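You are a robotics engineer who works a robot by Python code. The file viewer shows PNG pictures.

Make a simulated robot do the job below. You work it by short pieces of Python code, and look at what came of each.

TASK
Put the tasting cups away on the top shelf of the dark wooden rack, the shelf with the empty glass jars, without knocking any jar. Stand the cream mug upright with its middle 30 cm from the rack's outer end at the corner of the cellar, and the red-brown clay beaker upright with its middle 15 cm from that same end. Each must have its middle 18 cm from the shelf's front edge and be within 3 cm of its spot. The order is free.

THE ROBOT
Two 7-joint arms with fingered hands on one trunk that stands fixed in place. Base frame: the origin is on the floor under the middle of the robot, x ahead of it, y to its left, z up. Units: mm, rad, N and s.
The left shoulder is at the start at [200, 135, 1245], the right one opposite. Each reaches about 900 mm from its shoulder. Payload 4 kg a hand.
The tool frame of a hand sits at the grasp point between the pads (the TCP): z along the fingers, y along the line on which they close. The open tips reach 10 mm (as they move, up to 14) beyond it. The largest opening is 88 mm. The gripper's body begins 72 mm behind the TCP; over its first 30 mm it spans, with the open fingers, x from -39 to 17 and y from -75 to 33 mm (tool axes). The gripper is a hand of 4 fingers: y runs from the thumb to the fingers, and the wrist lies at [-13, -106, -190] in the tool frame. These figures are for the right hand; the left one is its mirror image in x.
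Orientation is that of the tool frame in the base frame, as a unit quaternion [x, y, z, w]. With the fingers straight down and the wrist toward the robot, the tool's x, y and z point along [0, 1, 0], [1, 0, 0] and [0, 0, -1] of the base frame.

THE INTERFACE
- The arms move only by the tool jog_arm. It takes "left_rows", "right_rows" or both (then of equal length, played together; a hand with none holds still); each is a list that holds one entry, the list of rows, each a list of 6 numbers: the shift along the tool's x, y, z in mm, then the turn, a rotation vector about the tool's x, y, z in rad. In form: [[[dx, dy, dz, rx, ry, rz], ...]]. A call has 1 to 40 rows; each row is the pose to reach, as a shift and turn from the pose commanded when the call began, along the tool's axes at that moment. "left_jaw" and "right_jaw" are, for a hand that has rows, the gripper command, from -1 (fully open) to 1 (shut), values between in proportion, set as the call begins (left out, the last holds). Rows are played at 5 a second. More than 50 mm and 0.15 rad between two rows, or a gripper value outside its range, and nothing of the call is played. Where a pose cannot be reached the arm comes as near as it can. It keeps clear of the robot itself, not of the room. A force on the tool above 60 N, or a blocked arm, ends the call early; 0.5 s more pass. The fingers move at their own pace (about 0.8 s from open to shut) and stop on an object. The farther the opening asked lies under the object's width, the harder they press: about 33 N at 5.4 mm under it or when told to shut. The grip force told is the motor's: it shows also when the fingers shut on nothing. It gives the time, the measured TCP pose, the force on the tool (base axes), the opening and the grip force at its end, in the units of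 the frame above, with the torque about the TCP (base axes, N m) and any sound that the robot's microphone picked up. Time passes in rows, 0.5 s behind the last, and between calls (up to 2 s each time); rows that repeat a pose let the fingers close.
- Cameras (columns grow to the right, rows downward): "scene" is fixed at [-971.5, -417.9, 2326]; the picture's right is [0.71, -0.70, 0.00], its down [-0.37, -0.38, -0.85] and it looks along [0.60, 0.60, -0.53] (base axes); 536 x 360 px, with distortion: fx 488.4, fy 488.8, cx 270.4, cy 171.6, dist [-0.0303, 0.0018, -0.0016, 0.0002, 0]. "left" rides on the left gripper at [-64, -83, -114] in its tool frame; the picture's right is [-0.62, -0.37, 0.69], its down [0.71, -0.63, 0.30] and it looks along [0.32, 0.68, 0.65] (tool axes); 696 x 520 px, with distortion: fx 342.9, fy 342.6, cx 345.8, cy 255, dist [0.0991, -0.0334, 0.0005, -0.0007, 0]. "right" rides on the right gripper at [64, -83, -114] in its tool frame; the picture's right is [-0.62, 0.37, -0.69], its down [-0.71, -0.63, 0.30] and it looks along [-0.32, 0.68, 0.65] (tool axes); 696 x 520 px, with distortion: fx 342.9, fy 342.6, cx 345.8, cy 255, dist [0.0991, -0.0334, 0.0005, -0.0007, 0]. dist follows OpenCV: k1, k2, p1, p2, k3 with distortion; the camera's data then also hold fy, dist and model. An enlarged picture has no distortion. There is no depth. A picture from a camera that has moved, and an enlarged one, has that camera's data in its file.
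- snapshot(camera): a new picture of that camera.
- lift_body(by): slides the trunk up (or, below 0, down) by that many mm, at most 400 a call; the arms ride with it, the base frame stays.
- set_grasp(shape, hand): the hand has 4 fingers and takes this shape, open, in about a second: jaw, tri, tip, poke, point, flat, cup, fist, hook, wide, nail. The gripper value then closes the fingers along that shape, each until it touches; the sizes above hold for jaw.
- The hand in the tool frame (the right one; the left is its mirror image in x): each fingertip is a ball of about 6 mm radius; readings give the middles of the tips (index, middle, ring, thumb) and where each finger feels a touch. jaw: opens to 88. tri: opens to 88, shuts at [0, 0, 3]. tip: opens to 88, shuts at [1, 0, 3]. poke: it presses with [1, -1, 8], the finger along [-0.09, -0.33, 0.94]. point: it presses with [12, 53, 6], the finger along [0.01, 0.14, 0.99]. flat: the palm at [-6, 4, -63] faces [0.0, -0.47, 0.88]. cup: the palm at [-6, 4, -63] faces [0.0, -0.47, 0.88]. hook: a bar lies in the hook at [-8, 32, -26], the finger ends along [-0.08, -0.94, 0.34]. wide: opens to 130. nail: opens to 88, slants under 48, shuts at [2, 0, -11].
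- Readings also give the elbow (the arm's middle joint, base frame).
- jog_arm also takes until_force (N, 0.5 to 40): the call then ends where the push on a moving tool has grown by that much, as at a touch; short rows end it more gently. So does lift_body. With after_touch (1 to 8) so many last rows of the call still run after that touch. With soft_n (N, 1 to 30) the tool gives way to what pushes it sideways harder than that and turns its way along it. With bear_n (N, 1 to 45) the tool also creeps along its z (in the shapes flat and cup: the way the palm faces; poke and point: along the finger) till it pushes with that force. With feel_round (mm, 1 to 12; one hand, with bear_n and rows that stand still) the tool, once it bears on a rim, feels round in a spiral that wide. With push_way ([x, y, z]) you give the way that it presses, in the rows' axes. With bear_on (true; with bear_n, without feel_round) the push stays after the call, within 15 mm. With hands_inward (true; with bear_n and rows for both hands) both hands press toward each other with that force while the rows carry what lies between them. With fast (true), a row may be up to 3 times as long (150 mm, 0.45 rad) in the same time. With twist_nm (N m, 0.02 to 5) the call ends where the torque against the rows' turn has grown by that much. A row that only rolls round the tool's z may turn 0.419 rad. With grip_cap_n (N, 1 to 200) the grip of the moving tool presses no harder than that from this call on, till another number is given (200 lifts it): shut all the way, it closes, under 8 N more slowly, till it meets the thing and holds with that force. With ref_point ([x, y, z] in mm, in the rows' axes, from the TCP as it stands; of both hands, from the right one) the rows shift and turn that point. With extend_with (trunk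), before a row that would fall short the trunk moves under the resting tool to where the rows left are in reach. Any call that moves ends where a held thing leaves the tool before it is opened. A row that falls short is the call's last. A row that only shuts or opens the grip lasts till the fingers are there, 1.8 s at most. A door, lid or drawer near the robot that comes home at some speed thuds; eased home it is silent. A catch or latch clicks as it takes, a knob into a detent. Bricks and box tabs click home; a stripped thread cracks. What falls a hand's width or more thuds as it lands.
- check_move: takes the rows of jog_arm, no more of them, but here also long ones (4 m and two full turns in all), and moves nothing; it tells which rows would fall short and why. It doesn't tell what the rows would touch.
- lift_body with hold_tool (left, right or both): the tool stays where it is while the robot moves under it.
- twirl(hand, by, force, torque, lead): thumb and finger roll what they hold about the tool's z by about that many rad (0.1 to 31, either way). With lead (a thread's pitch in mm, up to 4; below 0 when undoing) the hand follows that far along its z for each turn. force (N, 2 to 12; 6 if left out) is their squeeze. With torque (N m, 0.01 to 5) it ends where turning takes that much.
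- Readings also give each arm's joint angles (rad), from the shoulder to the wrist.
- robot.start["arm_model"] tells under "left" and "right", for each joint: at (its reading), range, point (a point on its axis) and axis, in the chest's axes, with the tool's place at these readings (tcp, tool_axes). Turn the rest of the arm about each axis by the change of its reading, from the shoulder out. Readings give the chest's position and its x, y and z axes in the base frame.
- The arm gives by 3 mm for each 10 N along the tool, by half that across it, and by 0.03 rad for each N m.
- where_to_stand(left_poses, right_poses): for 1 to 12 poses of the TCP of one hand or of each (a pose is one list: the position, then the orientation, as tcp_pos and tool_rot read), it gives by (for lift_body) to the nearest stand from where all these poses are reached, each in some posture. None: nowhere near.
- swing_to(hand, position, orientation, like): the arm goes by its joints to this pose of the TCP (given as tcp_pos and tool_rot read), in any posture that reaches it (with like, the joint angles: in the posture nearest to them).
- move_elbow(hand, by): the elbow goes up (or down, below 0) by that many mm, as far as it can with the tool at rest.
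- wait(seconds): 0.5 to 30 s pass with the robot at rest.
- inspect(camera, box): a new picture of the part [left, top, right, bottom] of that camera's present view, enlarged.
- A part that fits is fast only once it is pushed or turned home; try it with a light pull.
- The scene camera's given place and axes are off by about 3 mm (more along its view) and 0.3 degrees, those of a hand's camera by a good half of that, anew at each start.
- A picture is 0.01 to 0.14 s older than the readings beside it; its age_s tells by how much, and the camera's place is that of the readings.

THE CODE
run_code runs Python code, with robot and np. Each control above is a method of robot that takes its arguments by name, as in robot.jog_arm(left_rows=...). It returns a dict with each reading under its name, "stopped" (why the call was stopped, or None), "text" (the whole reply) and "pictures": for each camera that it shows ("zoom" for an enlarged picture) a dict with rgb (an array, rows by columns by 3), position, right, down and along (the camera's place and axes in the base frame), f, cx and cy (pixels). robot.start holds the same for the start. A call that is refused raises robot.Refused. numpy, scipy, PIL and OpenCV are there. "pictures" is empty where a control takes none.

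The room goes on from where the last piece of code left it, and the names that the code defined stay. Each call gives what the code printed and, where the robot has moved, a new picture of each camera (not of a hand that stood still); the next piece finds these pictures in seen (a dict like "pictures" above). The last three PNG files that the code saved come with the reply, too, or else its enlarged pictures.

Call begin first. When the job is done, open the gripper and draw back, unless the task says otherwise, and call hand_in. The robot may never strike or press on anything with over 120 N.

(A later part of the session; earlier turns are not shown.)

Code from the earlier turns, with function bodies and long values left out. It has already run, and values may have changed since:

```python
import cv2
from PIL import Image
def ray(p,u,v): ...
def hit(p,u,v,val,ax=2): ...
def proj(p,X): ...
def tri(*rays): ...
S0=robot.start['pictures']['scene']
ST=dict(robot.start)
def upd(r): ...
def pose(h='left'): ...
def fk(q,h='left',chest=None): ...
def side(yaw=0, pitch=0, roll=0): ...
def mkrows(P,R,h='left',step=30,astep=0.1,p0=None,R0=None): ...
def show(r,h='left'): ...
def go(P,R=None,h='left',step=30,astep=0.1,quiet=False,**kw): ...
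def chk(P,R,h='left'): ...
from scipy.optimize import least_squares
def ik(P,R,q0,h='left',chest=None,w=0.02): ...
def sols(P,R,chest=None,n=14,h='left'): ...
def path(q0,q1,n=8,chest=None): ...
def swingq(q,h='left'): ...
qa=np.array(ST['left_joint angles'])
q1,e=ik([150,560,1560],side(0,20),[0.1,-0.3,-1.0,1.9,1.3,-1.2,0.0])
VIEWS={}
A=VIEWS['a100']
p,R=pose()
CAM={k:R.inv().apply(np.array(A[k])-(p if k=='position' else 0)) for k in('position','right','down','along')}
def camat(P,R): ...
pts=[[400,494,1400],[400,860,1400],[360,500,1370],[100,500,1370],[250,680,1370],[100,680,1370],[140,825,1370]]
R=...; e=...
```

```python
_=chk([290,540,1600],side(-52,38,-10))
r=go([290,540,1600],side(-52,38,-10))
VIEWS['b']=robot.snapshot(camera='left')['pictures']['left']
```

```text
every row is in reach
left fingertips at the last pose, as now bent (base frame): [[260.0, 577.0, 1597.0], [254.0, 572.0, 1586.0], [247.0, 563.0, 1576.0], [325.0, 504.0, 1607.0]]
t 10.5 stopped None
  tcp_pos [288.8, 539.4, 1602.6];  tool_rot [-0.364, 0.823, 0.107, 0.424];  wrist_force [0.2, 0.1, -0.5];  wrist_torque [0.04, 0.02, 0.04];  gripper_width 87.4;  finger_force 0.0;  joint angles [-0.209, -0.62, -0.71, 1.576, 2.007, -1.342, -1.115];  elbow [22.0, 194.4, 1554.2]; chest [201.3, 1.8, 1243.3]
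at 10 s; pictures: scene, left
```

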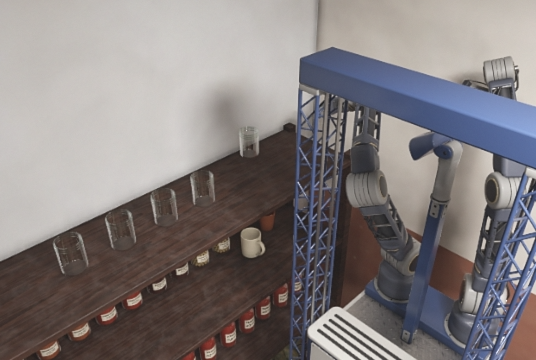

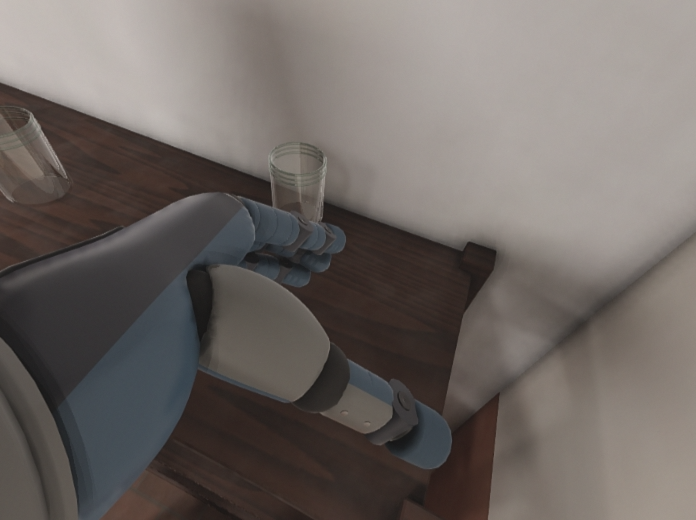

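```python
def zoom(cam,box,name,gain=1.0,scale=1.5):
    z=robot.inspect(camera=cam,box=box)['pictures']['zoom']
    VIEWS[name]=z
    im=(255*(z['rgb']/255.)**(1/gain)).astype(np.uint8)
    Image.fromarray(im).save(name+'.png')
    return z
zoom('left',[400,210,560,330],'b_rear',1.7)
zoom('left',[330,400,490,520],'b_front',1.7)
zoom('left',[130,380,330,520],'b_edge',1.7);
```

```text
at 10 s; pictures: b_rear.png, b_front.png, b_edge.png
```

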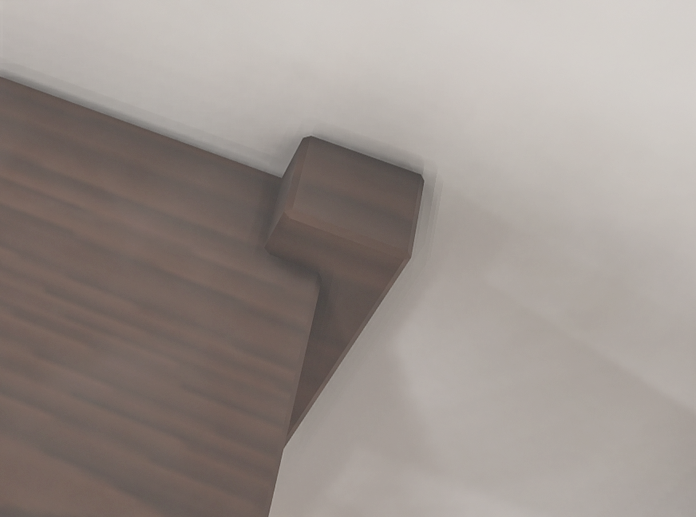

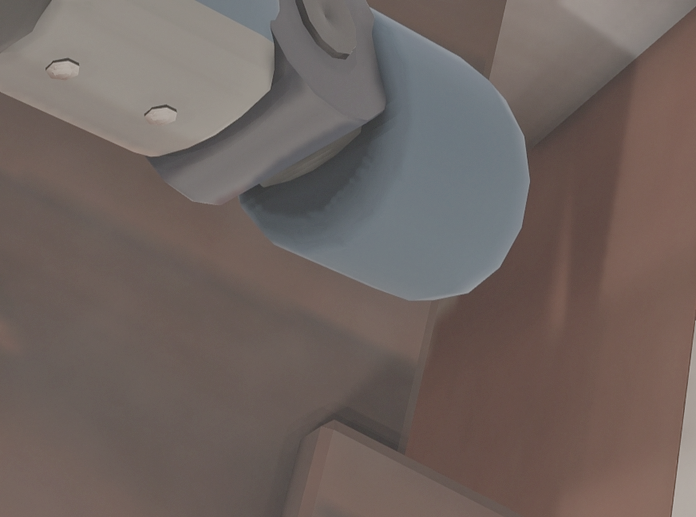

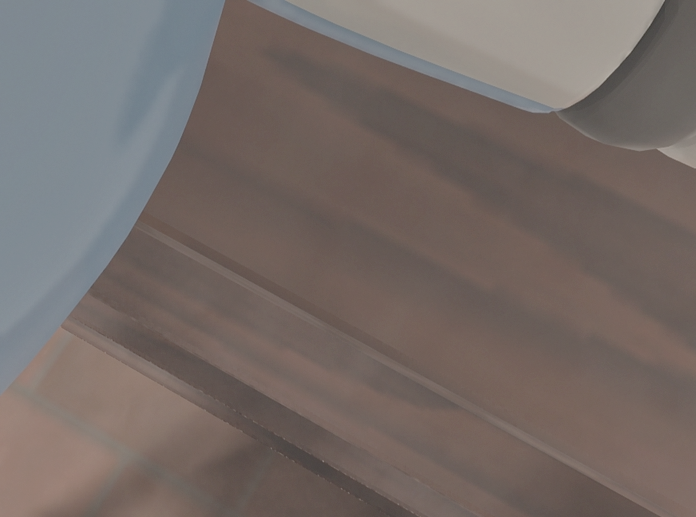

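```python
zoom('scene',[260,105,350,165],'s_rear',1.7)
zoom('scene',[0,240,180,360],'s_edge',1.7)
zoom('scene',[200,170,320,250],'s_edge2',1.7)
for z in (1360,1370,1380):
    print(z,'end',hit(VIEWS['b_rear'],319,283,z),hit(VIEWS['b_rear'],269,515,z),hit(VIEWS['b_front'],436,305,z),hit(VIEWS['b_front'],405,452,z))
    print('  front',hit(VIEWS['b_edge'],140,225,z),hit(VIEWS['b_edge'],655,515,z),hit(A,155,52,z),hit(A,159,190,z))
    print('  rear',hit(VIEWS['b_rear'],2,77,z),hit(VIEWS['b_rear'],282,177,z),hit(A,598,519,z),hit(A,277,90,z))
    print('  post foot',hit(VIEWS['b_rear'],265,246,z))
for z in (1390,1400):
    print(z,[hit(VIEWS['b_rear'],u,v,z) for u,v in [(306,136),(424,176),(412,258),(286,216)]],hit(VIEWS['b_front'],325,424,z))
```

```text
1360 end [ 383.766  827.726 1360.   ] [ 384.17   730.228 1360.   ] [ 383.234  567.    1360.   ] [ 383.574  538.302 1360.   ]
  front [ 150.108  492.539 1360.   ] [ 302.773  491.026 1360.   ] [-1115.363   493.555  1360.   ] [-290.2   492.97 1360.  ]
  rear [ 257.004  870.717 1360.   ] [ 363.36   871.283 1360.   ] [ 240.71   871.476 1360.   ] [-1123.266   874.897  1360.   ]
  post foot [ 363.695  835.35  1360.   ]
1370 end [ 381.531  817.819 1370.   ] [ 381.924  722.922 1370.   ] [ 381.014  564.049 1370.   ] [ 381.344  536.116 1370.   ]
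  front [ 154.107  491.575 1370.   ] [ 302.699  490.102 1370.   ] [-1070.311   492.928  1370.   ] [-272.727  492.363 1370.   ]
  rear [ 258.151  859.663 1370.   ] [ 361.669  860.214 1370.   ] [ 240.439  858.219 1370.   ] [-1077.95    861.524  1370.   ]
  post foot [ 361.995  825.239 1370.   ]
1380 end [ 379.296  807.912 1380.   ] [ 379.678  715.616 1380.   ] [ 378.793  561.099 1380.   ] [ 379.114  533.931 1380.   ]
  front [ 158.106  490.611 1380.   ] [ 302.625  489.178 1380.   ] [-1025.259   492.301  1380.   ] [-255.254  491.756 1380.   ]
  rear [ 259.298  848.608 1380.   ] [ 359.979  849.144 1380.   ] [ 240.168  844.961 1380.   ] [-1032.633   848.152  1380.   ]
  post foot [ 360.296  815.128 1380.   ]
1390 [array([ 362.502,  861.577, 1390.   ]), array([ 402.654,  862.471, 1390.   ]), array([ 403.199,  822.986, 1390.   ]), array([ 362.564,  821.213, 1390.   ])] [ 361.425  529.8   1390.   ]
1400 [array([ 360.689,  849.826, 1400.   ]), array([ 399.677,  850.694, 1400.   ]), array([ 400.206,  812.354, 1400.   ]), array([ 360.749,  810.633, 1400.   ])] [ 359.644  527.671 1400.   ]
at 10 s; pictures: s_rear.png, s_edge.png, s_edge2.png
```

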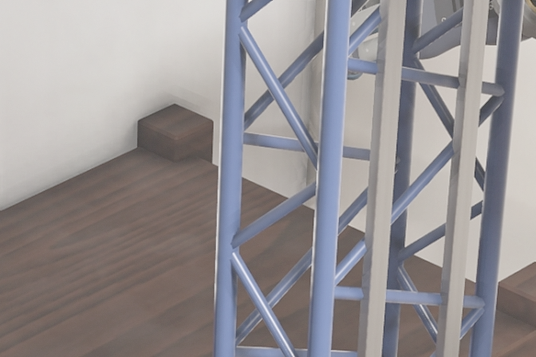

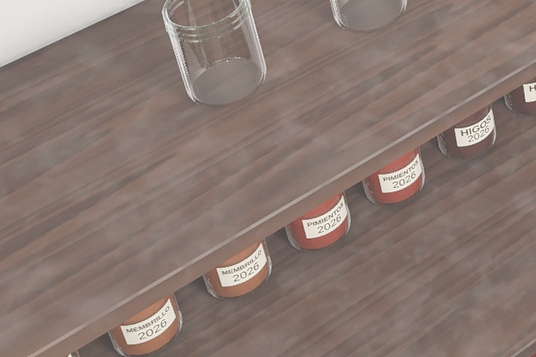

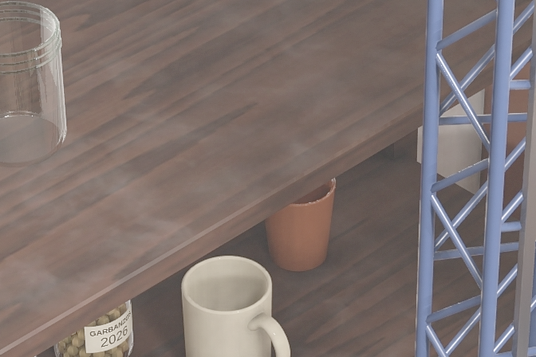

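```python
sr=VIEWS['s_rear'];br=VIEWS['b_rear']
for a,b in [((138,119),(306,136)),((174,103),(424,176)),((175,139),(286,216)),((175,161),(265,246)),((137,148),(282,177))]:
    print(tri(ray(sr,*a),ray(br,*b)))
se=VIEWS['s_edge'];s2=VIEWS['s_edge2']
for u,v in [(0,352),(535,58)]: print('top front',hit(se,u,v,491,1))
print(hit(s2,120,279,491,1),hit(s2,415,107,491,1),'under',hit(s2,130,299,491,1),hit(s2,415,128,491,1))
print('2nd shelf edge',hit(se,500,356,491,1),hit(S0,690/3,950/3,491,1))
zoom('scene',[150,260,300,360],'s_low',1.7);
```

```text
(array([ 360.357,  850.733, 1402.226]), [2.296199201696849, 2.2961992016964157])
(array([ 399.774,  853.285, 1400.419]), [2.009159871520736, 2.009159871520317])
(array([ 360.822,  814.903, 1399.274]), [2.4347661724364666, 2.4347661724368215])
(array([ 359.598,  813.861, 1383.581]), [1.6792804871540106, 1.6792804871538694])
(array([ 359.969,  851.411, 1379.996]), [1.5292150959065844, 1.5292150959062882])
top front [-917.426  491.    1407.908]
top front [-429.764  491.    1389.841]
[-257.519  491.    1389.629] [  33.933  491.    1388.836] under [-249.942  491.    1367.802] [  34.64   491.    1369.091]
2nd shelf edge [-518.797  491.    1025.163] [-266.328  491.    1027.167]
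at 10 s; pictures: s_low.png
```

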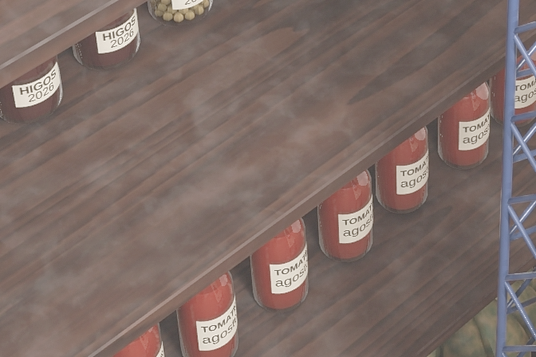

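```python
for cz in (884,940):
    ch=[201,2,cz]; q=np.array([0.1,-0.45,-0.9,2.1,1.4,-1.2,-0.3]);print('chest',cz)
    for P,R in [([130,400,1180],side(0,35)),([130,400,1130],side(0,40)),([60,420,1110],side(0,40)),([15,560,1110],side(0,40)),([15,683,1087],side(0,40)),([168,753,1080],side(-10,35)),([200,420,1110],side(0,35))]:
        q,e=ik(P,R,q,chest=ch);pts=fk(q,'left',ch)[2];print('  ',P,q.round(2),round(e,3),pts[3].round(),pts[5].round())
_=chk([170,420,1560],side(-10,35))
```

```text
chest 884
   [130, 400, 1180] [ 0.33 -0.77 -0.25  2.08  1.83 -1.84 -0.53] 0.0 [ -16.   72. 1167.] [ 236.  237. 1279.]
   [130, 400, 1130] [ 0.33 -0.79 -0.3   2.2   1.88 -1.82 -0.48] 0.0 [ -23.   72. 1163.] [ 236.  247. 1242.]
   [60, 420, 1110] [ 0.35 -0.94 -0.45  2.24  1.73 -1.74 -0.6 ] 0.0 [ -60.   60. 1124.] [ 166.  267. 1222.]
   [15, 560, 1110] [ 0.06 -0.84 -0.92  1.97  1.48 -1.55 -0.67] 0.0 [ -55.  150. 1141.] [ 121.  407. 1222.]
   [15, 683, 1087] [-0.34 -0.86 -1.28  1.68  1.3  -1.5  -0.68] 0.0 [ -39.  260. 1127.] [ 121.  530. 1199.]
   [168, 753, 1080] [-0.74 -0.87 -1.41  1.59  1.2  -1.49 -0.56] 0.0 [  24.  347. 1121.] [ 244.  574. 1179.]
   [200, 420, 1110] [-0.08 -0.69 -0.43  2.25  1.84 -1.99 -0.13] 0.0 [  -2.  168. 1183.] [ 306.  257. 1209.]
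chest 940
   [130, 400, 1180] [ 0.36 -0.81 -0.27  2.28  1.84 -1.77 -0.4 ] 0.0 [ -26.   63. 1213.] [ 236.  237. 1279.]
   [130, 400, 1130] [ 0.35 -0.82 -0.33  2.38  1.89 -1.74 -0.35] 0.0 [ -29.   66. 1212.] [ 236.  247. 1242.]
   [60, 420, 1110] [ 0.38 -0.97 -0.5   2.42  1.7  -1.66 -0.48] 0.0 [ -66.   49. 1171.] [ 166.  267. 1222.]
   [15, 560, 1110] [ 0.08 -0.88 -0.99  2.12  1.41 -1.5  -0.54] 0.0 [ -66.  147. 1186.] [ 121.  407. 1222.]
   [15, 683, 1087] [-0.33 -0.91 -1.34  1.82  1.24 -1.47 -0.56] 0.0 [ -53.  261. 1168.] [ 121.  530. 1199.]
   [168, 753, 1080] [-0.73 -0.93 -1.47  1.72  1.12 -1.48 -0.43] 0.0 [  10.  354. 1159.] [ 244.  575. 1179.]
   [200, 420, 1110] [-0.19 -0.73 -0.52  2.42  1.85 -1.99  0.06] 0.0 [  -9.  195. 1230.] [ 306.  257. 1209.]
every row is in reach
left fingertips at the last pose, as now bent (base frame): [[124.0, 433.0, 1561.0], [122.0, 426.0, 1549.0], [120.0, 415.0, 1539.0], [221.0, 412.0, 1558.0]]
at 10 s; pictures: scene
```

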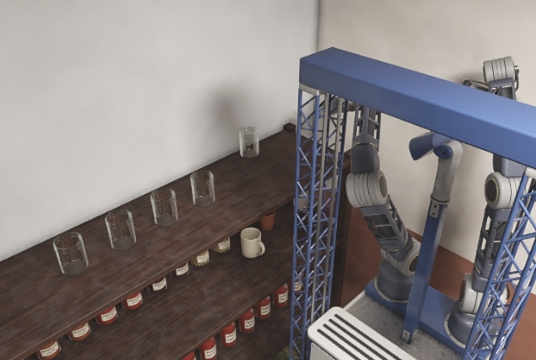

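```python
r=go([200,480,1580],side(-25,35))
r=go([150,415,1540],side(-10,30))
r=robot.snapshot(camera='right')
Image.fromarray(r['pictures']['right']['rgb']).save('r.png')
Rp=r['pictures']['right']
print(hit(Rp,0,265,555,0),hit(Rp,340,519,555,0))
for uv in [(222,473),(160,468),(0,490),(50,510)]: print(ray(Rp,*uv),hit(Rp,*uv,500))
```

```text
t 11.8 stopped None
  tcp_pos [200.5, 479.7, 1578.9];  tool_rot [-0.475, 0.747, 0.247, 0.393];  wrist_force [0.0, 0.0, 0.2];  wrist_torque [0.05, -0.01, -0.02];  gripper_width 87.4;  finger_force 0.1;  joint angles [0.148, -0.717, -0.429, 1.89, 1.819, -1.489, -0.82];  elbow [-12.3, 118.6, 1536.4]; chest [201.2, 1.7, 1243.3]
t 13.2 stopped None
  tcp_pos [148.6, 416.4, 1542.8];  tool_rot [-0.557, 0.665, 0.321, 0.379];  wrist_force [0.1, -0.2, -0.1];  wrist_torque [-0.01, 0.02, 0.02];  gripper_width 87.4;  finger_force 0.1;  joint angles [0.333, -0.822, -0.253, 2.135, 1.785, -1.662, -0.562];  elbow [-27.0, 63.4, 1516.4]; chest [201.2, 1.6, 1243.9]
[ 555.     253.103 1030.827] [ 555.    -597.573 1028.346]
(array([ 374.6,  115.5, 1780.1]), array([ 0.14 , -0.448, -0.883])) [ 577.895 -533.892  500.   ]
(array([ 374.6,  115.5, 1780.1]), array([ 0.095, -0.337, -0.937])) [ 504.221 -345.708  500.   ]
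(array([ 374.6,  115.5, 1780.1]), array([-0.042, -0.133, -0.99 ])) [319.969 -55.852 500.   ]
(array([ 374.6,  115.5, 1780.1]), array([-0.034, -0.222, -0.975])) [ 329.311 -175.543  500.   ]
at 13 s; pictures: scene, left, r.png
```

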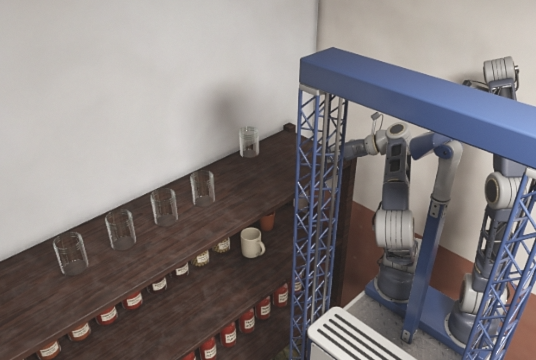

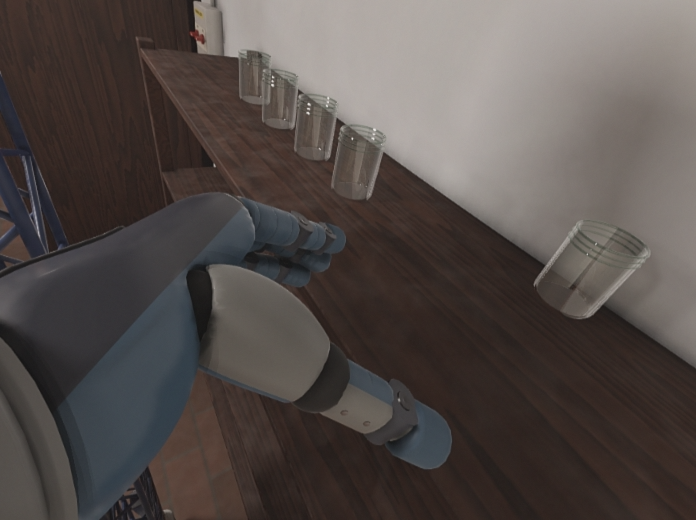

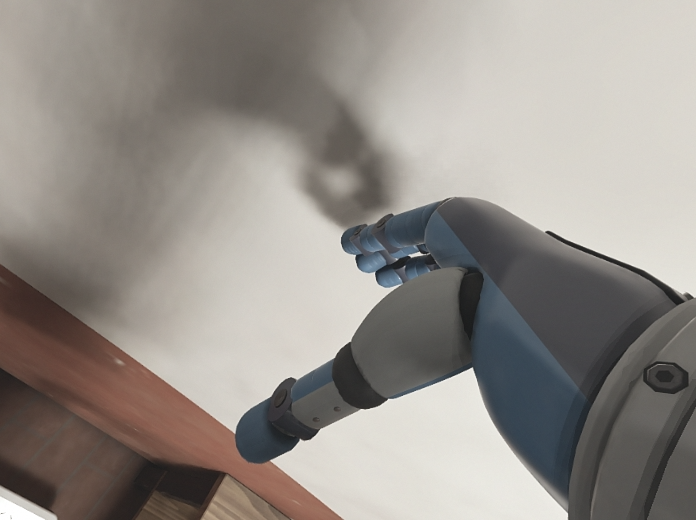

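```python
VIEWS['c']=seen['left']
r=upd(robot.lift_body(by=-170,until_force=10));show(r);print(r['right_tcp_pos'],r['right_wrist_force'])
VIEWS['d']=robot.snapshot(camera='left')['pictures']['left']
if not r['stopped']:
    r=upd(robot.lift_body(by=-170,until_force=10));show(r);print(r['right_tcp_pos'],r['right_wrist_force'])
Image.fromarray(VIEWS['d']['rgb']).save('d.png')
```

```text
t 24.3 stopped None
  tcp_pos [148.5, 415.5, 1371.8];  tool_rot [-0.557, 0.666, 0.321, 0.378];  wrist_force [0.2, 0.2, 0.1];  wrist_torque [-0.01, 0.0, 0.01];  gripper_width 87.4;  finger_force 0.1;  joint angles [0.323, -0.824, -0.255, 2.135, 1.782, -1.669, -0.562];  elbow [-29.5, 64.7, 1347.0]; chest [200.7, 0.1, 1074.6]
[458.7, 49.5, 1495.1] [0.1, -0.3, 0.5]
t 35.4 stopped None
  tcp_pos [149.9, 414.9, 1201.9];  tool_rot [-0.556, 0.666, 0.322, 0.379];  wrist_force [0.2, 0.0, -0.2];  wrist_torque [0.0, -0.02, -0.01];  gripper_width 87.4;  finger_force 0.0;  joint angles [0.325, -0.826, -0.253, 2.138, 1.784, -1.669, -0.559];  elbow [-31.9, 66.1, 1176.7]; chest [200.2, -0.6, 906.7]
[459.1, 48.0, 1325.7] [-0.7, 0.4, -0.2]
at 35 s; pictures: scene, right, left, d.png
```

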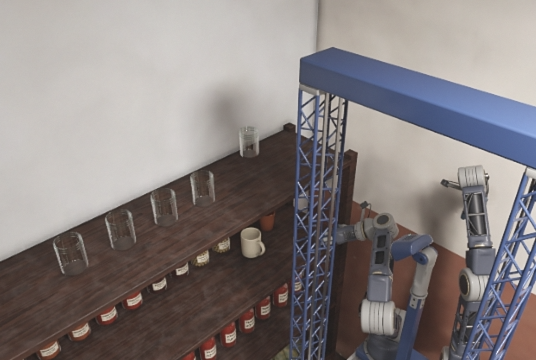

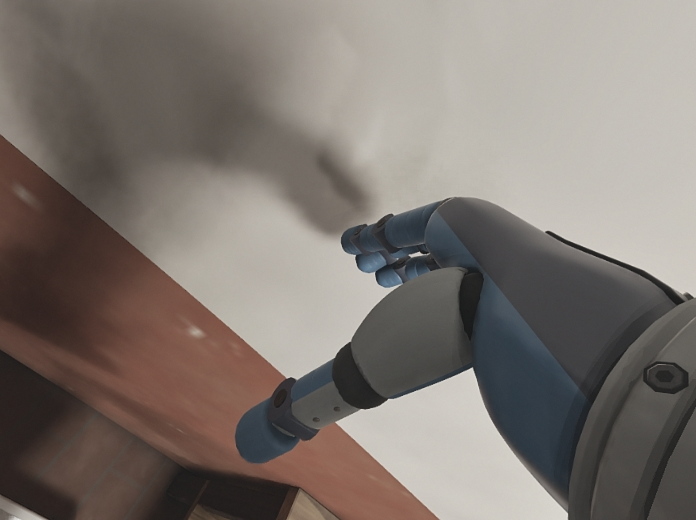

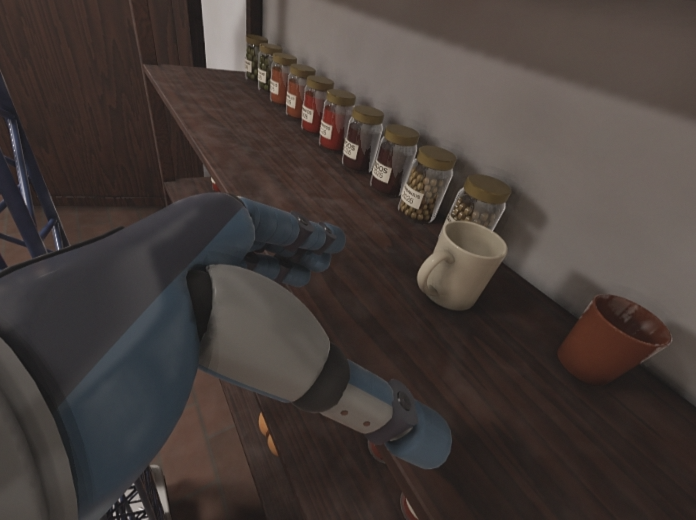

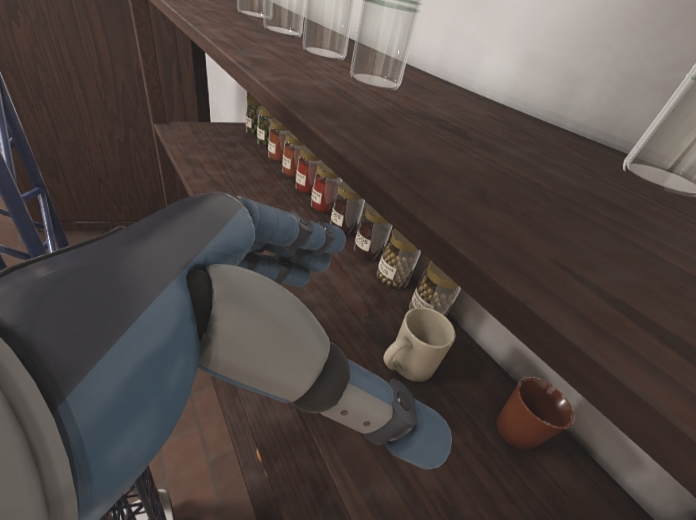

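```python
VIEWS['e']=seen['left']
zoom('left',[390,205,540,320],'e_mug',1.5)
zoom('left',[540,280,690,395],'e_bk',1.5)
zoom('scene',[222,205,297,262],'s_cups',1.5);
```

```text
at 35 s; pictures: e_mug.png, e_bk.png, s_cups.png
```

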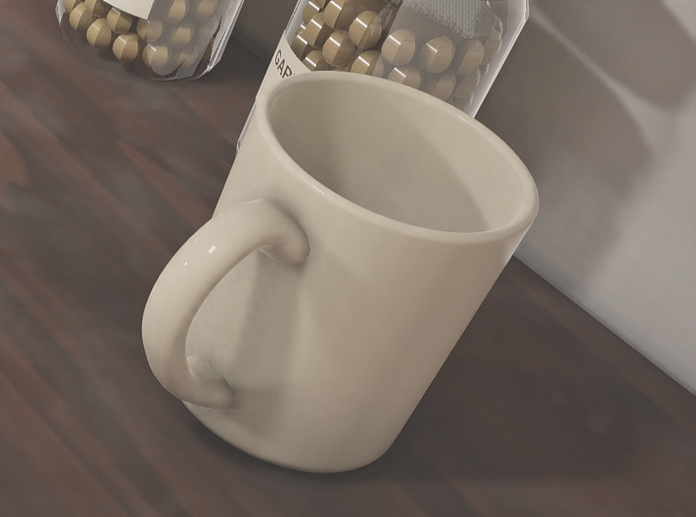

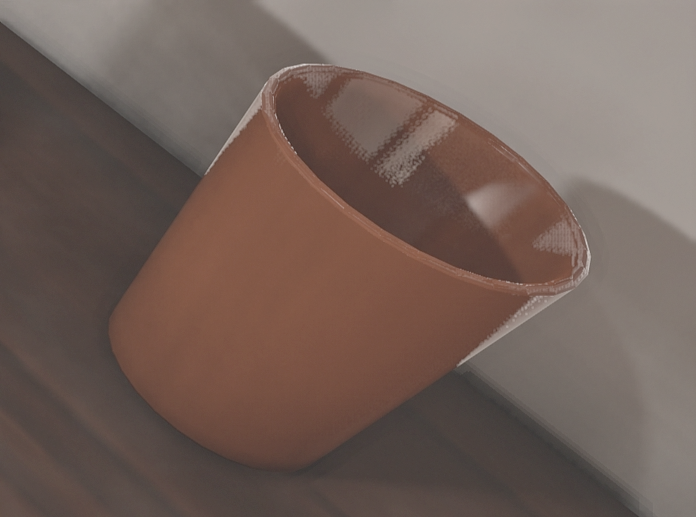

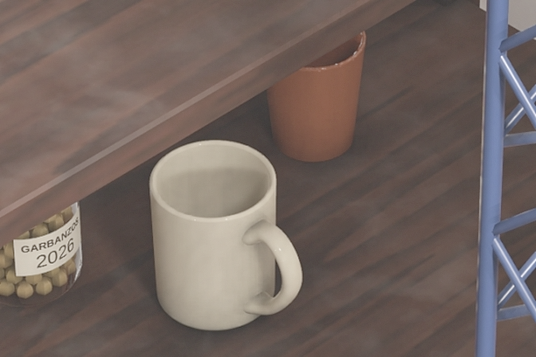

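```python
def fitcirc(obs,x0,fix=None):
    rs=[ray(VIEWS[n] if isinstance(n,str) else n,u,v) for n,pts in obs for u,v in pts]
    def f(x):
        out=[]
        for o,d in rs:
            X=o+d*(x[2]-o[2])/d[2]; e=X[:2]-x[:2]; n=e/np.linalg.norm(e)
            # weight to ray distance
            t=np.array([-n[1],n[0],0]); m=np.cross(d,t); m/=np.linalg.norm(m)
            out.append((np.linalg.norm(e)-x[3])*abs(m[:2]@n))
        if fix: out+= [10*(x[i]-v) for i,v in fix.items()]
        return out
    s=least_squares(f,x0);return s.x,np.abs(s.fun).max()
mr=[('e_mug',[(257,100),(280,77),(330,70),(400,84),(470,118),(520,160),(539,200),(520,231),(460,243),(400,233),(330,200),(275,150)]),
    ('s_cups',[(150,182),(170,151),(212,140),(255,150),(276,180),(258,209),(212,222),(168,211)])]
print('mug rim',fitcirc(mr,[15,683,1120,40]))
mb=[('e_mug',[(190,412),(225,441),(270,463),(325,473),(370,464)]),('s_cups',[(160,300),(180,322),(212,330),(245,323)])]
print('mug foot',fitcirc(mb,[15,683,1022,40]))
bk=[('e_bk',[(262,97),(277,72),(320,64),(400,84),(480,128),(550,185),(585,235),(589,268),(565,290),(520,295),(440,271),(350,220),(290,160)]),('s_cups',[(366,40),(355,60),(330,70),(305,70)])]
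print('bk rim',fitcirc(bk,[168,753,1110,35]))
bb=[('e_bk',[(109,335),(122,372),(160,415),(215,452),(270,469),(300,467)]),('s_cups',[(278,146),(292,157),(313,162),(337,157),(351,144)])]
print('bk foot',fitcirc(bb,[168,753,1022,28]))
em=VIEWS['e_mug'];sc=VIEWS['s_cups']
print('handle top root',tri(ray(em,290,243),ray(sc,255,234)),'low root',tri(ray(em,215,392),ray(sc,255,303)),'mid',tri(ray(em,172,300),ray(sc,292,272)))
E=VIEWS['e'];D=VIEWS['d']
print('jar lid',tri(ray(E,487,186),ray(D,440,272)),tri(ray(E,437,155),ray(D,405,241)))
print('shelf2 front far corner',tri(ray(E,144,66),ray(D,153,124)))
print('rear edge',hit(VIEWS['e_bk'],0,22,851,1),hit(VIEWS['e_bk'],640,515,851,1))
```

```text
mug rim (array([  26.303,  700.901, 1097.151,   40.234]), np.float64(1.7697690548127436))
mug foot (array([  27.998,  700.362, 1006.175,   37.919]), np.float64(2.3246011892271))
bk rim (array([ 185.181,  774.344, 1085.857,   36.097]), np.float64(1.8131761750791284))
bk foot (array([ 185.688,  773.129, 1001.067,   26.54 ]), np.float64(1.788126697844462))
handle top root (array([  28.517,  665.667, 1074.511]), [0.3890565454847271, 0.3890565454846527]) low root (array([  28.043,  665.614, 1016.367]), [1.5769096679923171, 1.5769096679922272]) mid (array([  26.404,  628.845, 1064.614]), [2.6824367084427596, 2.6824367084428355])
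jar lid (array([ -38.53 ,  774.559, 1128.386]), [3.7425587097151887, 3.7425587097151487]) (array([-131.369,  766.101, 1132.9  ]), [0.733311295509481, 0.7333112955092176])
shelf2 front far corner (array([-1086.747,   496.73 ,   991.348]), [2.6459391463524153, 2.645939146352539])
rear edge [  63.526  851.    1000.107] [ 267.129  851.    1000.593]
at 35 s; pictures: none, as the robot has not moved
```

```python
TC=dict(CAM);TC.update({k:A[k] for k in('f','fy','cx','cy','dist')})
print('tips proj',proj(TC,ST['left_fingertips']).round())
for n,uv in dict(tip=(425,440),ip=(395,410),mcp=(322,378),base=(200,305),in1=(345,355),in2=(400,382),in3=(300,300),in4=(240,267),out1=(290,402),out2=(370,440)).items(): print('thumb',n,hit(TC,*uv,0,0).round())
for n,uv in dict(tip=(335,240),dip=(325,238),pip=(300,230),mcp=(240,215),in1=(255,240),in2=(295,248)).items(): print('index',n,hit(TC,*uv,-5,0).round())
r=upd(robot.set_grasp(shape='wide',hand='left'));print(r['text'])
print('2nd edge',hit(VIEWS['s_low'],85,356,491,1),hit(VIEWS['s_low'],500,55,491,1))
```

```text
tips proj [[338. 247.]
 [323. 265.]
 [305. 280.]
 [430. 435.]]
thumb tip [  0. -51.  -3.]
thumb ip [  0. -41. -11.]
thumb mcp [  0. -32. -40.]
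thumb base [  0. -12. -76.]
thumb in1 [  0. -21. -25.]
thumb in2 [  0. -30.   1.]
thumb in3 [  0.   2. -37.]
thumb in4 [  0.  11. -61.]
thumb out1 [  0. -40. -55.]
thumb out2 [  0. -50. -30.]
index tip [-5. 56.  4.]
index dip [-5. 53. -6.]
index pip [ -5.  49. -24.]
index mcp [ -5.  38. -59.]
index in1 [ -5.  24. -55.]
index in2 [ -5.  30. -34.]
t: 36.3
left_tcp_pos: [149.9, 414.9, 1201.8]
left_tool_rot: [-0.556, 0.666, 0.322, 0.379]
left_wrist_force: [1.0, 0.1, -0.3]
left_wrist_torque: [0.01, 0.0, -0.02]
left_gripper_width: 126.3
left_finger_force: 0.1
left_shape: wide
left_fingertips: [[-4.1, 69.0, -9.8], [8.7, 68.1, -8.5], [23.1, 69.1, -12.4], [0.4, -71.2, -12.2]]
left_joint angles: [0.325, -0.826, -0.253, 2.138, 1.784, -1.669, -0.56]
left_elbow: [-31.9, 66.1, 1176.7]
right_tcp_pos: [459.1, 47.9, 1325.8]
right_tool_rot: [0.707, 0.707, -0.001, -0.001]
right_wrist_force: [0.4, -0.5, -0.1]
right_wrist_torque: [0.0, -0.02, -0.02]
right_gripper_width: 87.6
right_finger_force: 0.0
right_shape: jaw
right_fingertips: [[5.1, 48.4, 2.4], [-9.5, 49.6, 2.8], [-23.3, 50.3, 0.4], [-0.2, -49.9, 1.5]]
right_joint angles: [-0.475, -0.035, 0.342, 0.834, -0.461, 1.838, 0.581]
right_elbow: [213.0, -113.2, 1266.4]
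trunk travel left (down, up): [-360.0, 410.0]
chest position: [200.2, -0.6, 906.7]
chest axes: [[1.0, 0.0, -0.0007], [0.0, 1.0, -0.0001], [0.0007, 0.0001, 1.0]]
2nd edge [-501.208  491.    1016.134] [  33.751  491.    1014.31 ]
at 36 s; pictures: scene, left
```

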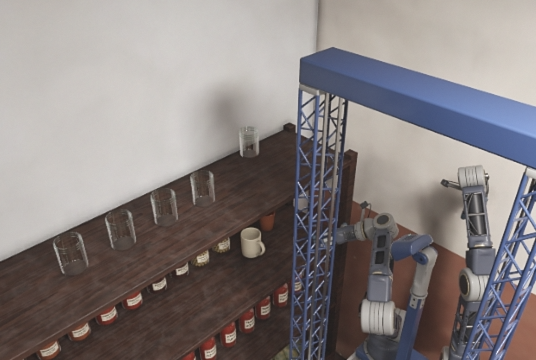

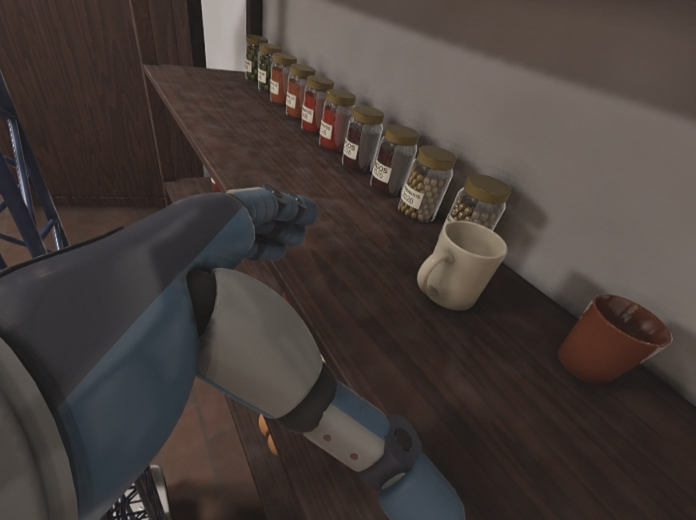

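```python
RM=side(3,35)
_=chk([80,480,1130],RM)
r=go([80,480,1130],RM,step=25)
_=chk([33,585,1072],RM)
r=go([33,585,1072],RM,step=20)
VIEWS['f']=robot.snapshot(camera='left')['pictures']['left']
```

```text
every row is in reach
left fingertips at the last pose, as now bent (base frame): [[11.0, 471.0, 1139.0], [13.0, 464.0, 1127.0], [13.0, 453.0, 1118.0], [151.0, 474.0, 1137.0]]
t 37.8 stopped None
  tcp_pos [77.0, 479.9, 1130.0];  tool_rot [0.646, -0.608, -0.335, -0.319];  wrist_force [-0.7, 0.0, -0.4];  wrist_torque [0.02, 0.01, 0.01];  gripper_width 128.6;  finger_force 0.0;  joint angles [0.339, -0.749, -0.607, 2.206, 1.653, -1.56, -0.414];  elbow [-19.9, 82.0, 1191.3]; chest [200.6, 0.9, 905.1]
every row is in reach
left fingertips at the last pose, as now bent (base frame): [[-34.0, 575.0, 1083.0], [-34.0, 568.0, 1071.0], [-33.0, 557.0, 1061.0], [108.0, 579.0, 1079.0]]
t 40.2 stopped None
  tcp_pos [37.1, 584.4, 1074.6];  tool_rot [0.645, -0.611, -0.334, -0.315];  wrist_force [-0.6, -0.7, 0.0];  wrist_torque [-0.04, 0.0, 0.0];  gripper_width 128.6;  finger_force 0.0;  joint angles [0.108, -0.63, -1.119, 2.11, 1.447, -1.292, -0.323];  elbow [-3.0, 144.6, 1204.6]; chest [200.9, 1.4, 903.4]
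at 40 s; pictures: scene, left
```

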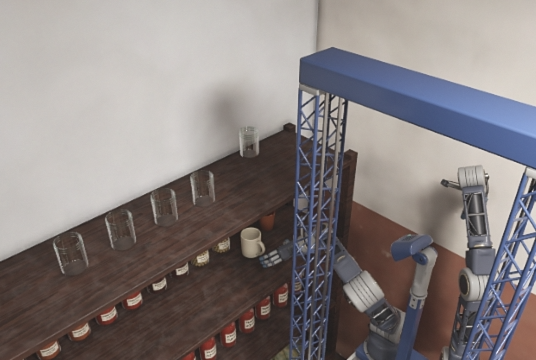

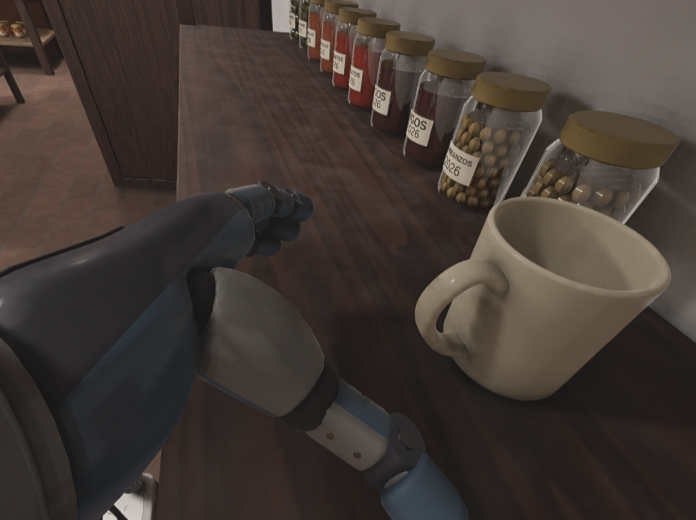

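```python
r=upd(robot.wait(seconds=0.5));show(r)
zoom('left',[400,185,690,405],'f_mug',1.4);
```

```text
t 40.7 stopped None
  tcp_pos [37.2, 584.4, 1074.6];  tool_rot [0.645, -0.611, -0.334, -0.315];  wrist_force [0.6, 0.7, -0.2];  wrist_torque [0.02, 0.0, 0.01];  gripper_width 128.6;  finger_force 0.1;  joint angles [0.108, -0.63, -1.119, 2.11, 1.447, -1.292, -0.323];  elbow [-0.6, 148.4, 1204.5]; chest [200.9, 1.4, 903.4]
at 41 s; pictures: scene, f_mug.png
```

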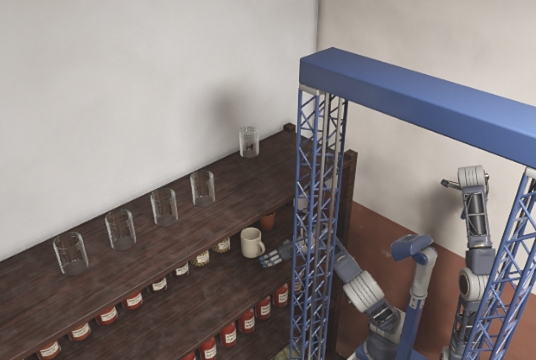

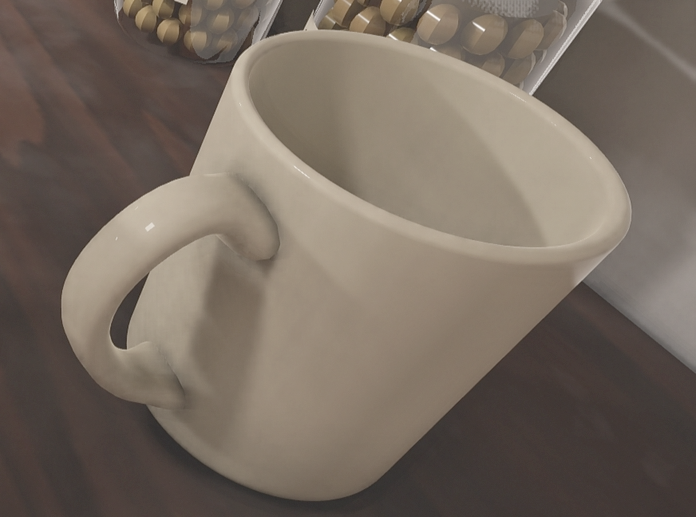

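```python
fr=('f_mug',[(232,75),(250,44),(310,30),(390,40),(470,66),(550,108),(610,162),(631,215),(605,252),(540,267),(450,254),(360,215),(285,165),(243,112)])
fb=('f_mug',[(150,412),(185,450),(240,485),(310,502),(355,494)])
print(fitcirc([fr,mr[0]],[27,700,1097,40]),fitcirc([fr]+mr,[27,700,1097,40]))
print(fitcirc([fb,mb[0]],[27,700,1005,38]),fitcirc([fb]+mb,[27,700,1005,38]))
fm=VIEWS['f_mug']
for uv in [(62,305),(80,245),(130,205),(190,175),(230,175),(90,375),(140,405)]: print(hit(fm,*uv,27,0))
print('jar',tri(ray(E,487,186),ray(VIEWS['f'],622,127)))
```

```text
(array([  26.794,  699.218, 1096.253,   40.678]), np.float64(1.7080028604735584)) (array([  26.691,  700.758, 1096.099,   40.645]), np.float64(2.5199618821966263))
(array([  30.908,  691.959, 1011.495,   36.997]), np.float64(0.36818587785302237)) (array([  28.039,  696.184, 1011.884,   41.194]), np.float64(3.284085424133531))
[  27.     620.321 1057.006]
[  27.     619.368 1076.29 ]
[  27.     628.19  1085.862]
[  27.     640.371 1091.771]
[  27.     651.116 1089.88 ]
[  27.     636.909 1025.151]
[  27.     659.434 1003.237]
jar (array([ -41.624,  790.054, 1123.097]), [1.4158470996833472, 1.4158470996835337])
at 41 s; pictures: none, as the robot has not moved
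```

```python
RM=side(2,38)
r=go([28,630,1073],RM,step=10,astep=0.03)
r=go([27.5,675,1072],RM,step=6,until_force=4)
VIEWS['g']=robot.snapshot(camera='left')['pictures']['left']
def overlay(p,circs,name,scale=1):
    im=(255*(p['rgb']/255.)**(1/1.4)).astype(np.uint8).copy()
    if scale!=1: im=cv2.resize(im,None,fx=scale,fy=scale,interpolation=cv2.INTER_CUBIC)
    a=np.linspace(0,2*np.pi,40)
    for x,y,z,rr in circs:
        for u,v in proj(p,np.stack([x+rr*np.cos(a),y+rr*np.sin(a),z+0*a],1)):
            if abs(u)<3000 and abs(v)<3000: cv2.circle(im,(int((u+.5)*scale),int((v+.5)*scale)),1,(0,255,0),-1)
    Image.fromarray(im).save(name+'.png')
overlay(VIEWS['g'],[(27,700,1096,40.5),(27,700,1005,38)],'g')
zoom('scene',[222,205,312,265],'s_g',1.5);
```

```text
t 42.1 stopped None
  tcp_pos [27.7, 630.4, 1071.4];  tool_rot [0.644, -0.624, -0.318, -0.309];  wrist_force [-0.9, 0.7, -0.8];  wrist_torque [-0.01, -0.02, 0.01];  gripper_width 128.6;  finger_force 0.0;  joint angles [-0.063, -0.606, -1.321, 1.965, 1.45, -1.227, -0.403];  elbow [7.5, 183.0, 1202.4]; chest [200.9, 1.4, 903.4]
t 44.2 stopped None
  tcp_pos [27.9, 676.0, 1071.4];  tool_rot [0.646, -0.625, -0.314, -0.304];  wrist_force [0.0, 0.2, -0.5];  wrist_torque [0.0, -0.03, -0.04];  gripper_width 128.6;  finger_force 0.1;  joint angles [-0.278, -0.602, -1.517, 1.813, 1.45, -1.216, -0.445];  elbow [17.2, 226.7, 1200.0]; chest [200.9, 1.5, 903.0]
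at 44 s; pictures: scene, left, g.png, s_g.png
```

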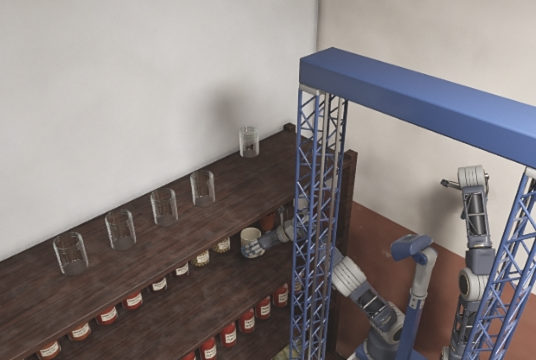

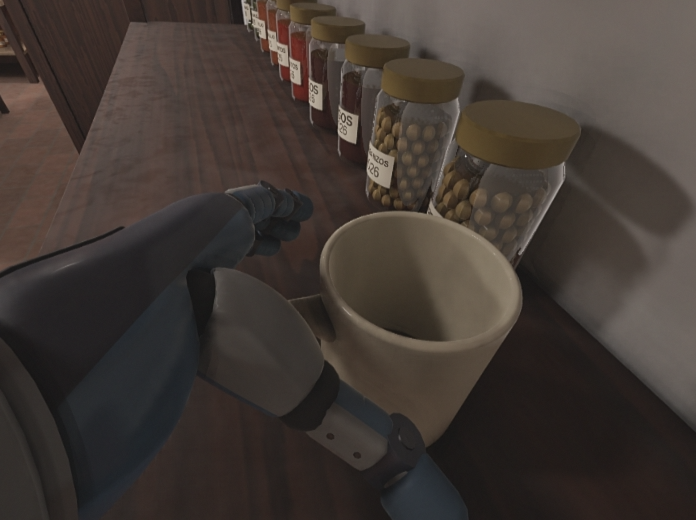

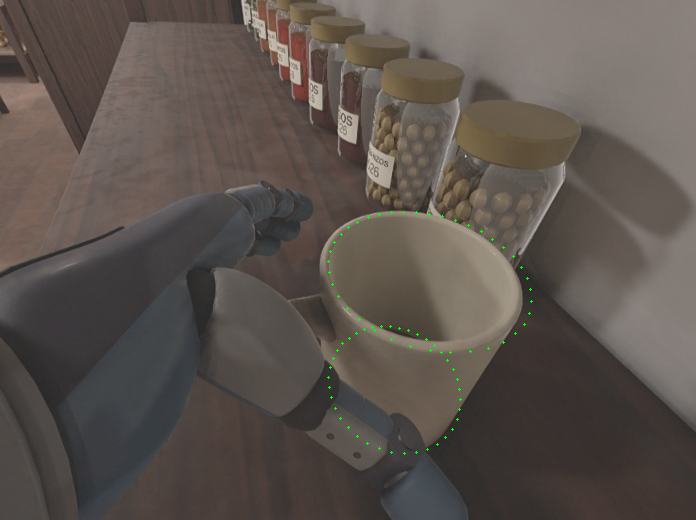

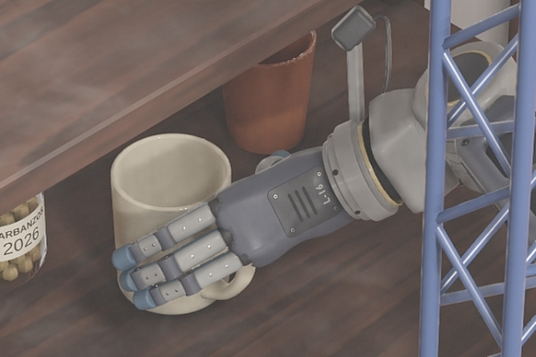

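```python
gr=('g',[(320,265),(335,230),(370,213),(410,211),(460,224),(500,253),(521,295),(508,330),(470,349),(430,353),(380,340),(340,308)])
print(fitcirc([gr],[27,700,1096,40.5],{2:1096}),fitcirc([gr,fr],[27,700,1096,40.5]))
r=go([26.5,693,1071],RM,step=4,until_force=4)
r=upd(robot.jog_arm(left_rows=[[[0]*6]*3],left_jaw=-0.5,grip_cap_n=5));show(r);print(r['left_fingertips'])
VIEWS['h']=robot.snapshot(camera='left')['pictures']['left']
overlay(VIEWS['h'],[(26,697,1096,40.5)],'h')
zoom('scene',[222,205,312,265],'s_h',1.5);
```

```text
(array([  25.609,  696.627, 1096.   ,   40.636]), np.float64(0.7662486347081344)) (array([  28.692,  695.072, 1098.168,   39.697]), np.float64(1.475247548507402))
t 45.8 stopped None
  tcp_pos [26.5, 692.6, 1070.6];  tool_rot [0.646, -0.626, -0.314, -0.304];  wrist_force [-0.2, 0.2, 0.1];  wrist_torque [-0.02, -0.02, -0.01];  gripper_width 128.6;  finger_force 0.0;  joint angles [-0.349, -0.623, -1.571, 1.756, 1.436, -1.222, -0.466];  elbow [17.0, 243.6, 1199.6]; chest [200.9, 1.5, 903.0]
t 47.5 stopped None
  tcp_pos [26.2, 692.6, 1070.7];  tool_rot [0.646, -0.625, -0.314, -0.304];  wrist_force [-0.1, -0.8, -0.8];  wrist_torque [0.03, 0.03, -0.01];  gripper_width 95.6;  finger_force 0.0;  joint angles [-0.349, -0.623, -1.571, 1.756, 1.436, -1.222, -0.466];  elbow [17.0, 243.6, 1199.6]; chest [200.9, 1.5, 903.0]
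[[-5.5, 53.7, 0.2], [9.5, 54.2, 0.9], [23.0, 54.8, -2.4], [-0.1, -54.9, -1.0]]
at 48 s; pictures: scene, left, h.png, s_h.png
```

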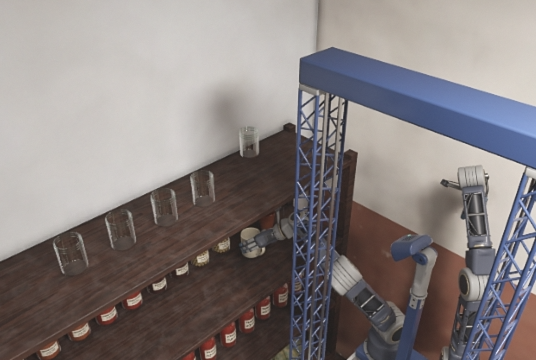

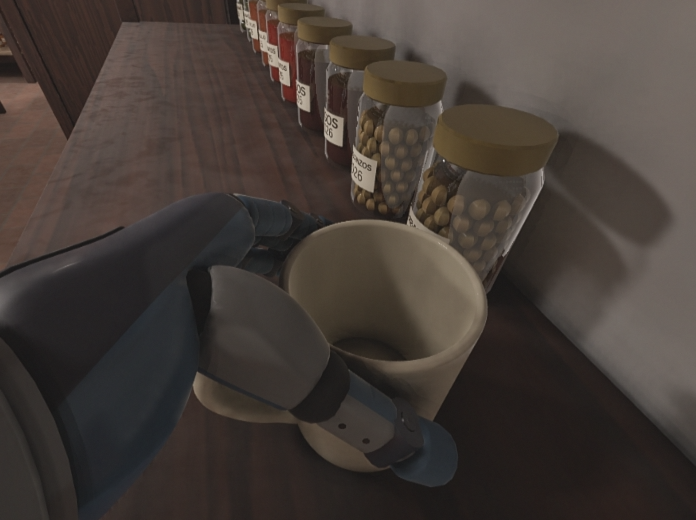

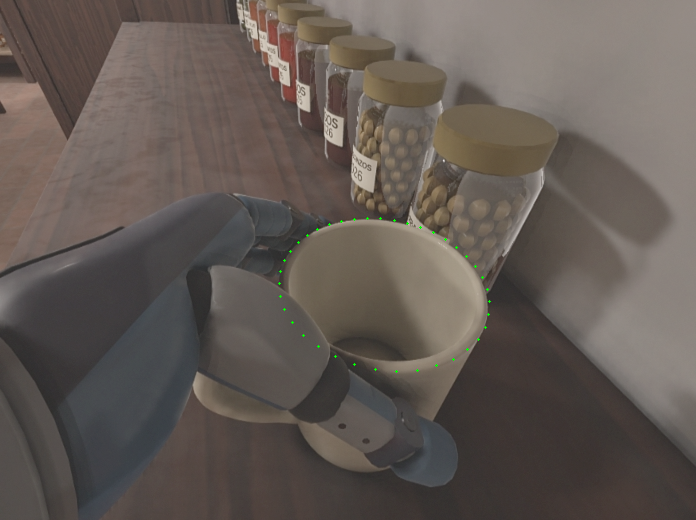

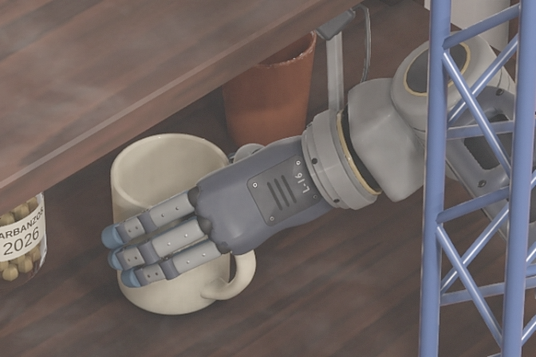

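```python
r=upd(robot.jog_arm(left_rows=[[[0]*6]*6],left_jaw=1,grip_cap_n=6));print(r['text'])
VIEWS['i']=robot.snapshot(camera='left')['pictures']['left']
overlay(VIEWS['i'],[(26,697,1096,40.5)],'i')
zoom('scene',[222,205,312,265],'s_i',1.5);
```

```text
t: 49.5
left_tcp_pos: [26.2, 692.4, 1071.0]
left_tool_rot: [0.646, -0.625, -0.314, -0.304]
left_wrist_force: [0.3, 0.7, -0.2]
left_mean force: [-0.16, -0.4, -0.01]
left_wrist_torque: [0.01, -0.02, 0.0]
left_gripper_width: 74.1
left_finger_force: 6.4
left_shape: wide
left_fingertips: [[-5.8, 43.7, 4.0], [8.5, 41.5, 2.3], [23.0, 39.0, -0.1], [0.0, -45.2, 1.8]]
left_touch: [[-6.8, 37.3, -8.5], [8.2, 36.7, 5.2], -, [-1.0, -40.2, -5.8]]
left_joint angles: [-0.347, -0.623, -1.569, 1.756, 1.436, -1.222, -0.466]
left_elbow: [12.8, 242.0, 1196.3]
right_tcp_pos: [459.2, 48.3, 1325.7]
right_tool_rot: [0.707, 0.707, -0.001, -0.001]
right_wrist_force: [-0.7, -0.6, 0.3]
right_mean force: [0.04, 0.22, 0.07]
right_wrist_torque: [0.01, 0.04, -0.01]
right_gripper_width: 87.6
right_finger_force: 0.0
right_shape: jaw
right_fingertips: [[5.1, 48.4, 2.4], [-9.5, 49.6, 2.8], [-23.3, 50.3, 0.4], [-0.2, -49.9, 1.5]]
right_joint angles: [-0.478, -0.028, 0.346, 0.819, -0.468, 1.847, 0.579]
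right_elbow: [216.5, -109.9, 1267.9]
left joints allow a turn about the tool's z of: [0.524, -1.745]
trunk travel left (down, up): [-360.0, 410.0]
chest position: [200.9, 1.5, 903.0]
chest axes: [[1.0, 0.0, -0.0007], [0.0, 1.0, -0.0004], [0.0007, 0.0004, 1.0]]
at 50 s; pictures: scene, left, i.png, s_i.png
```

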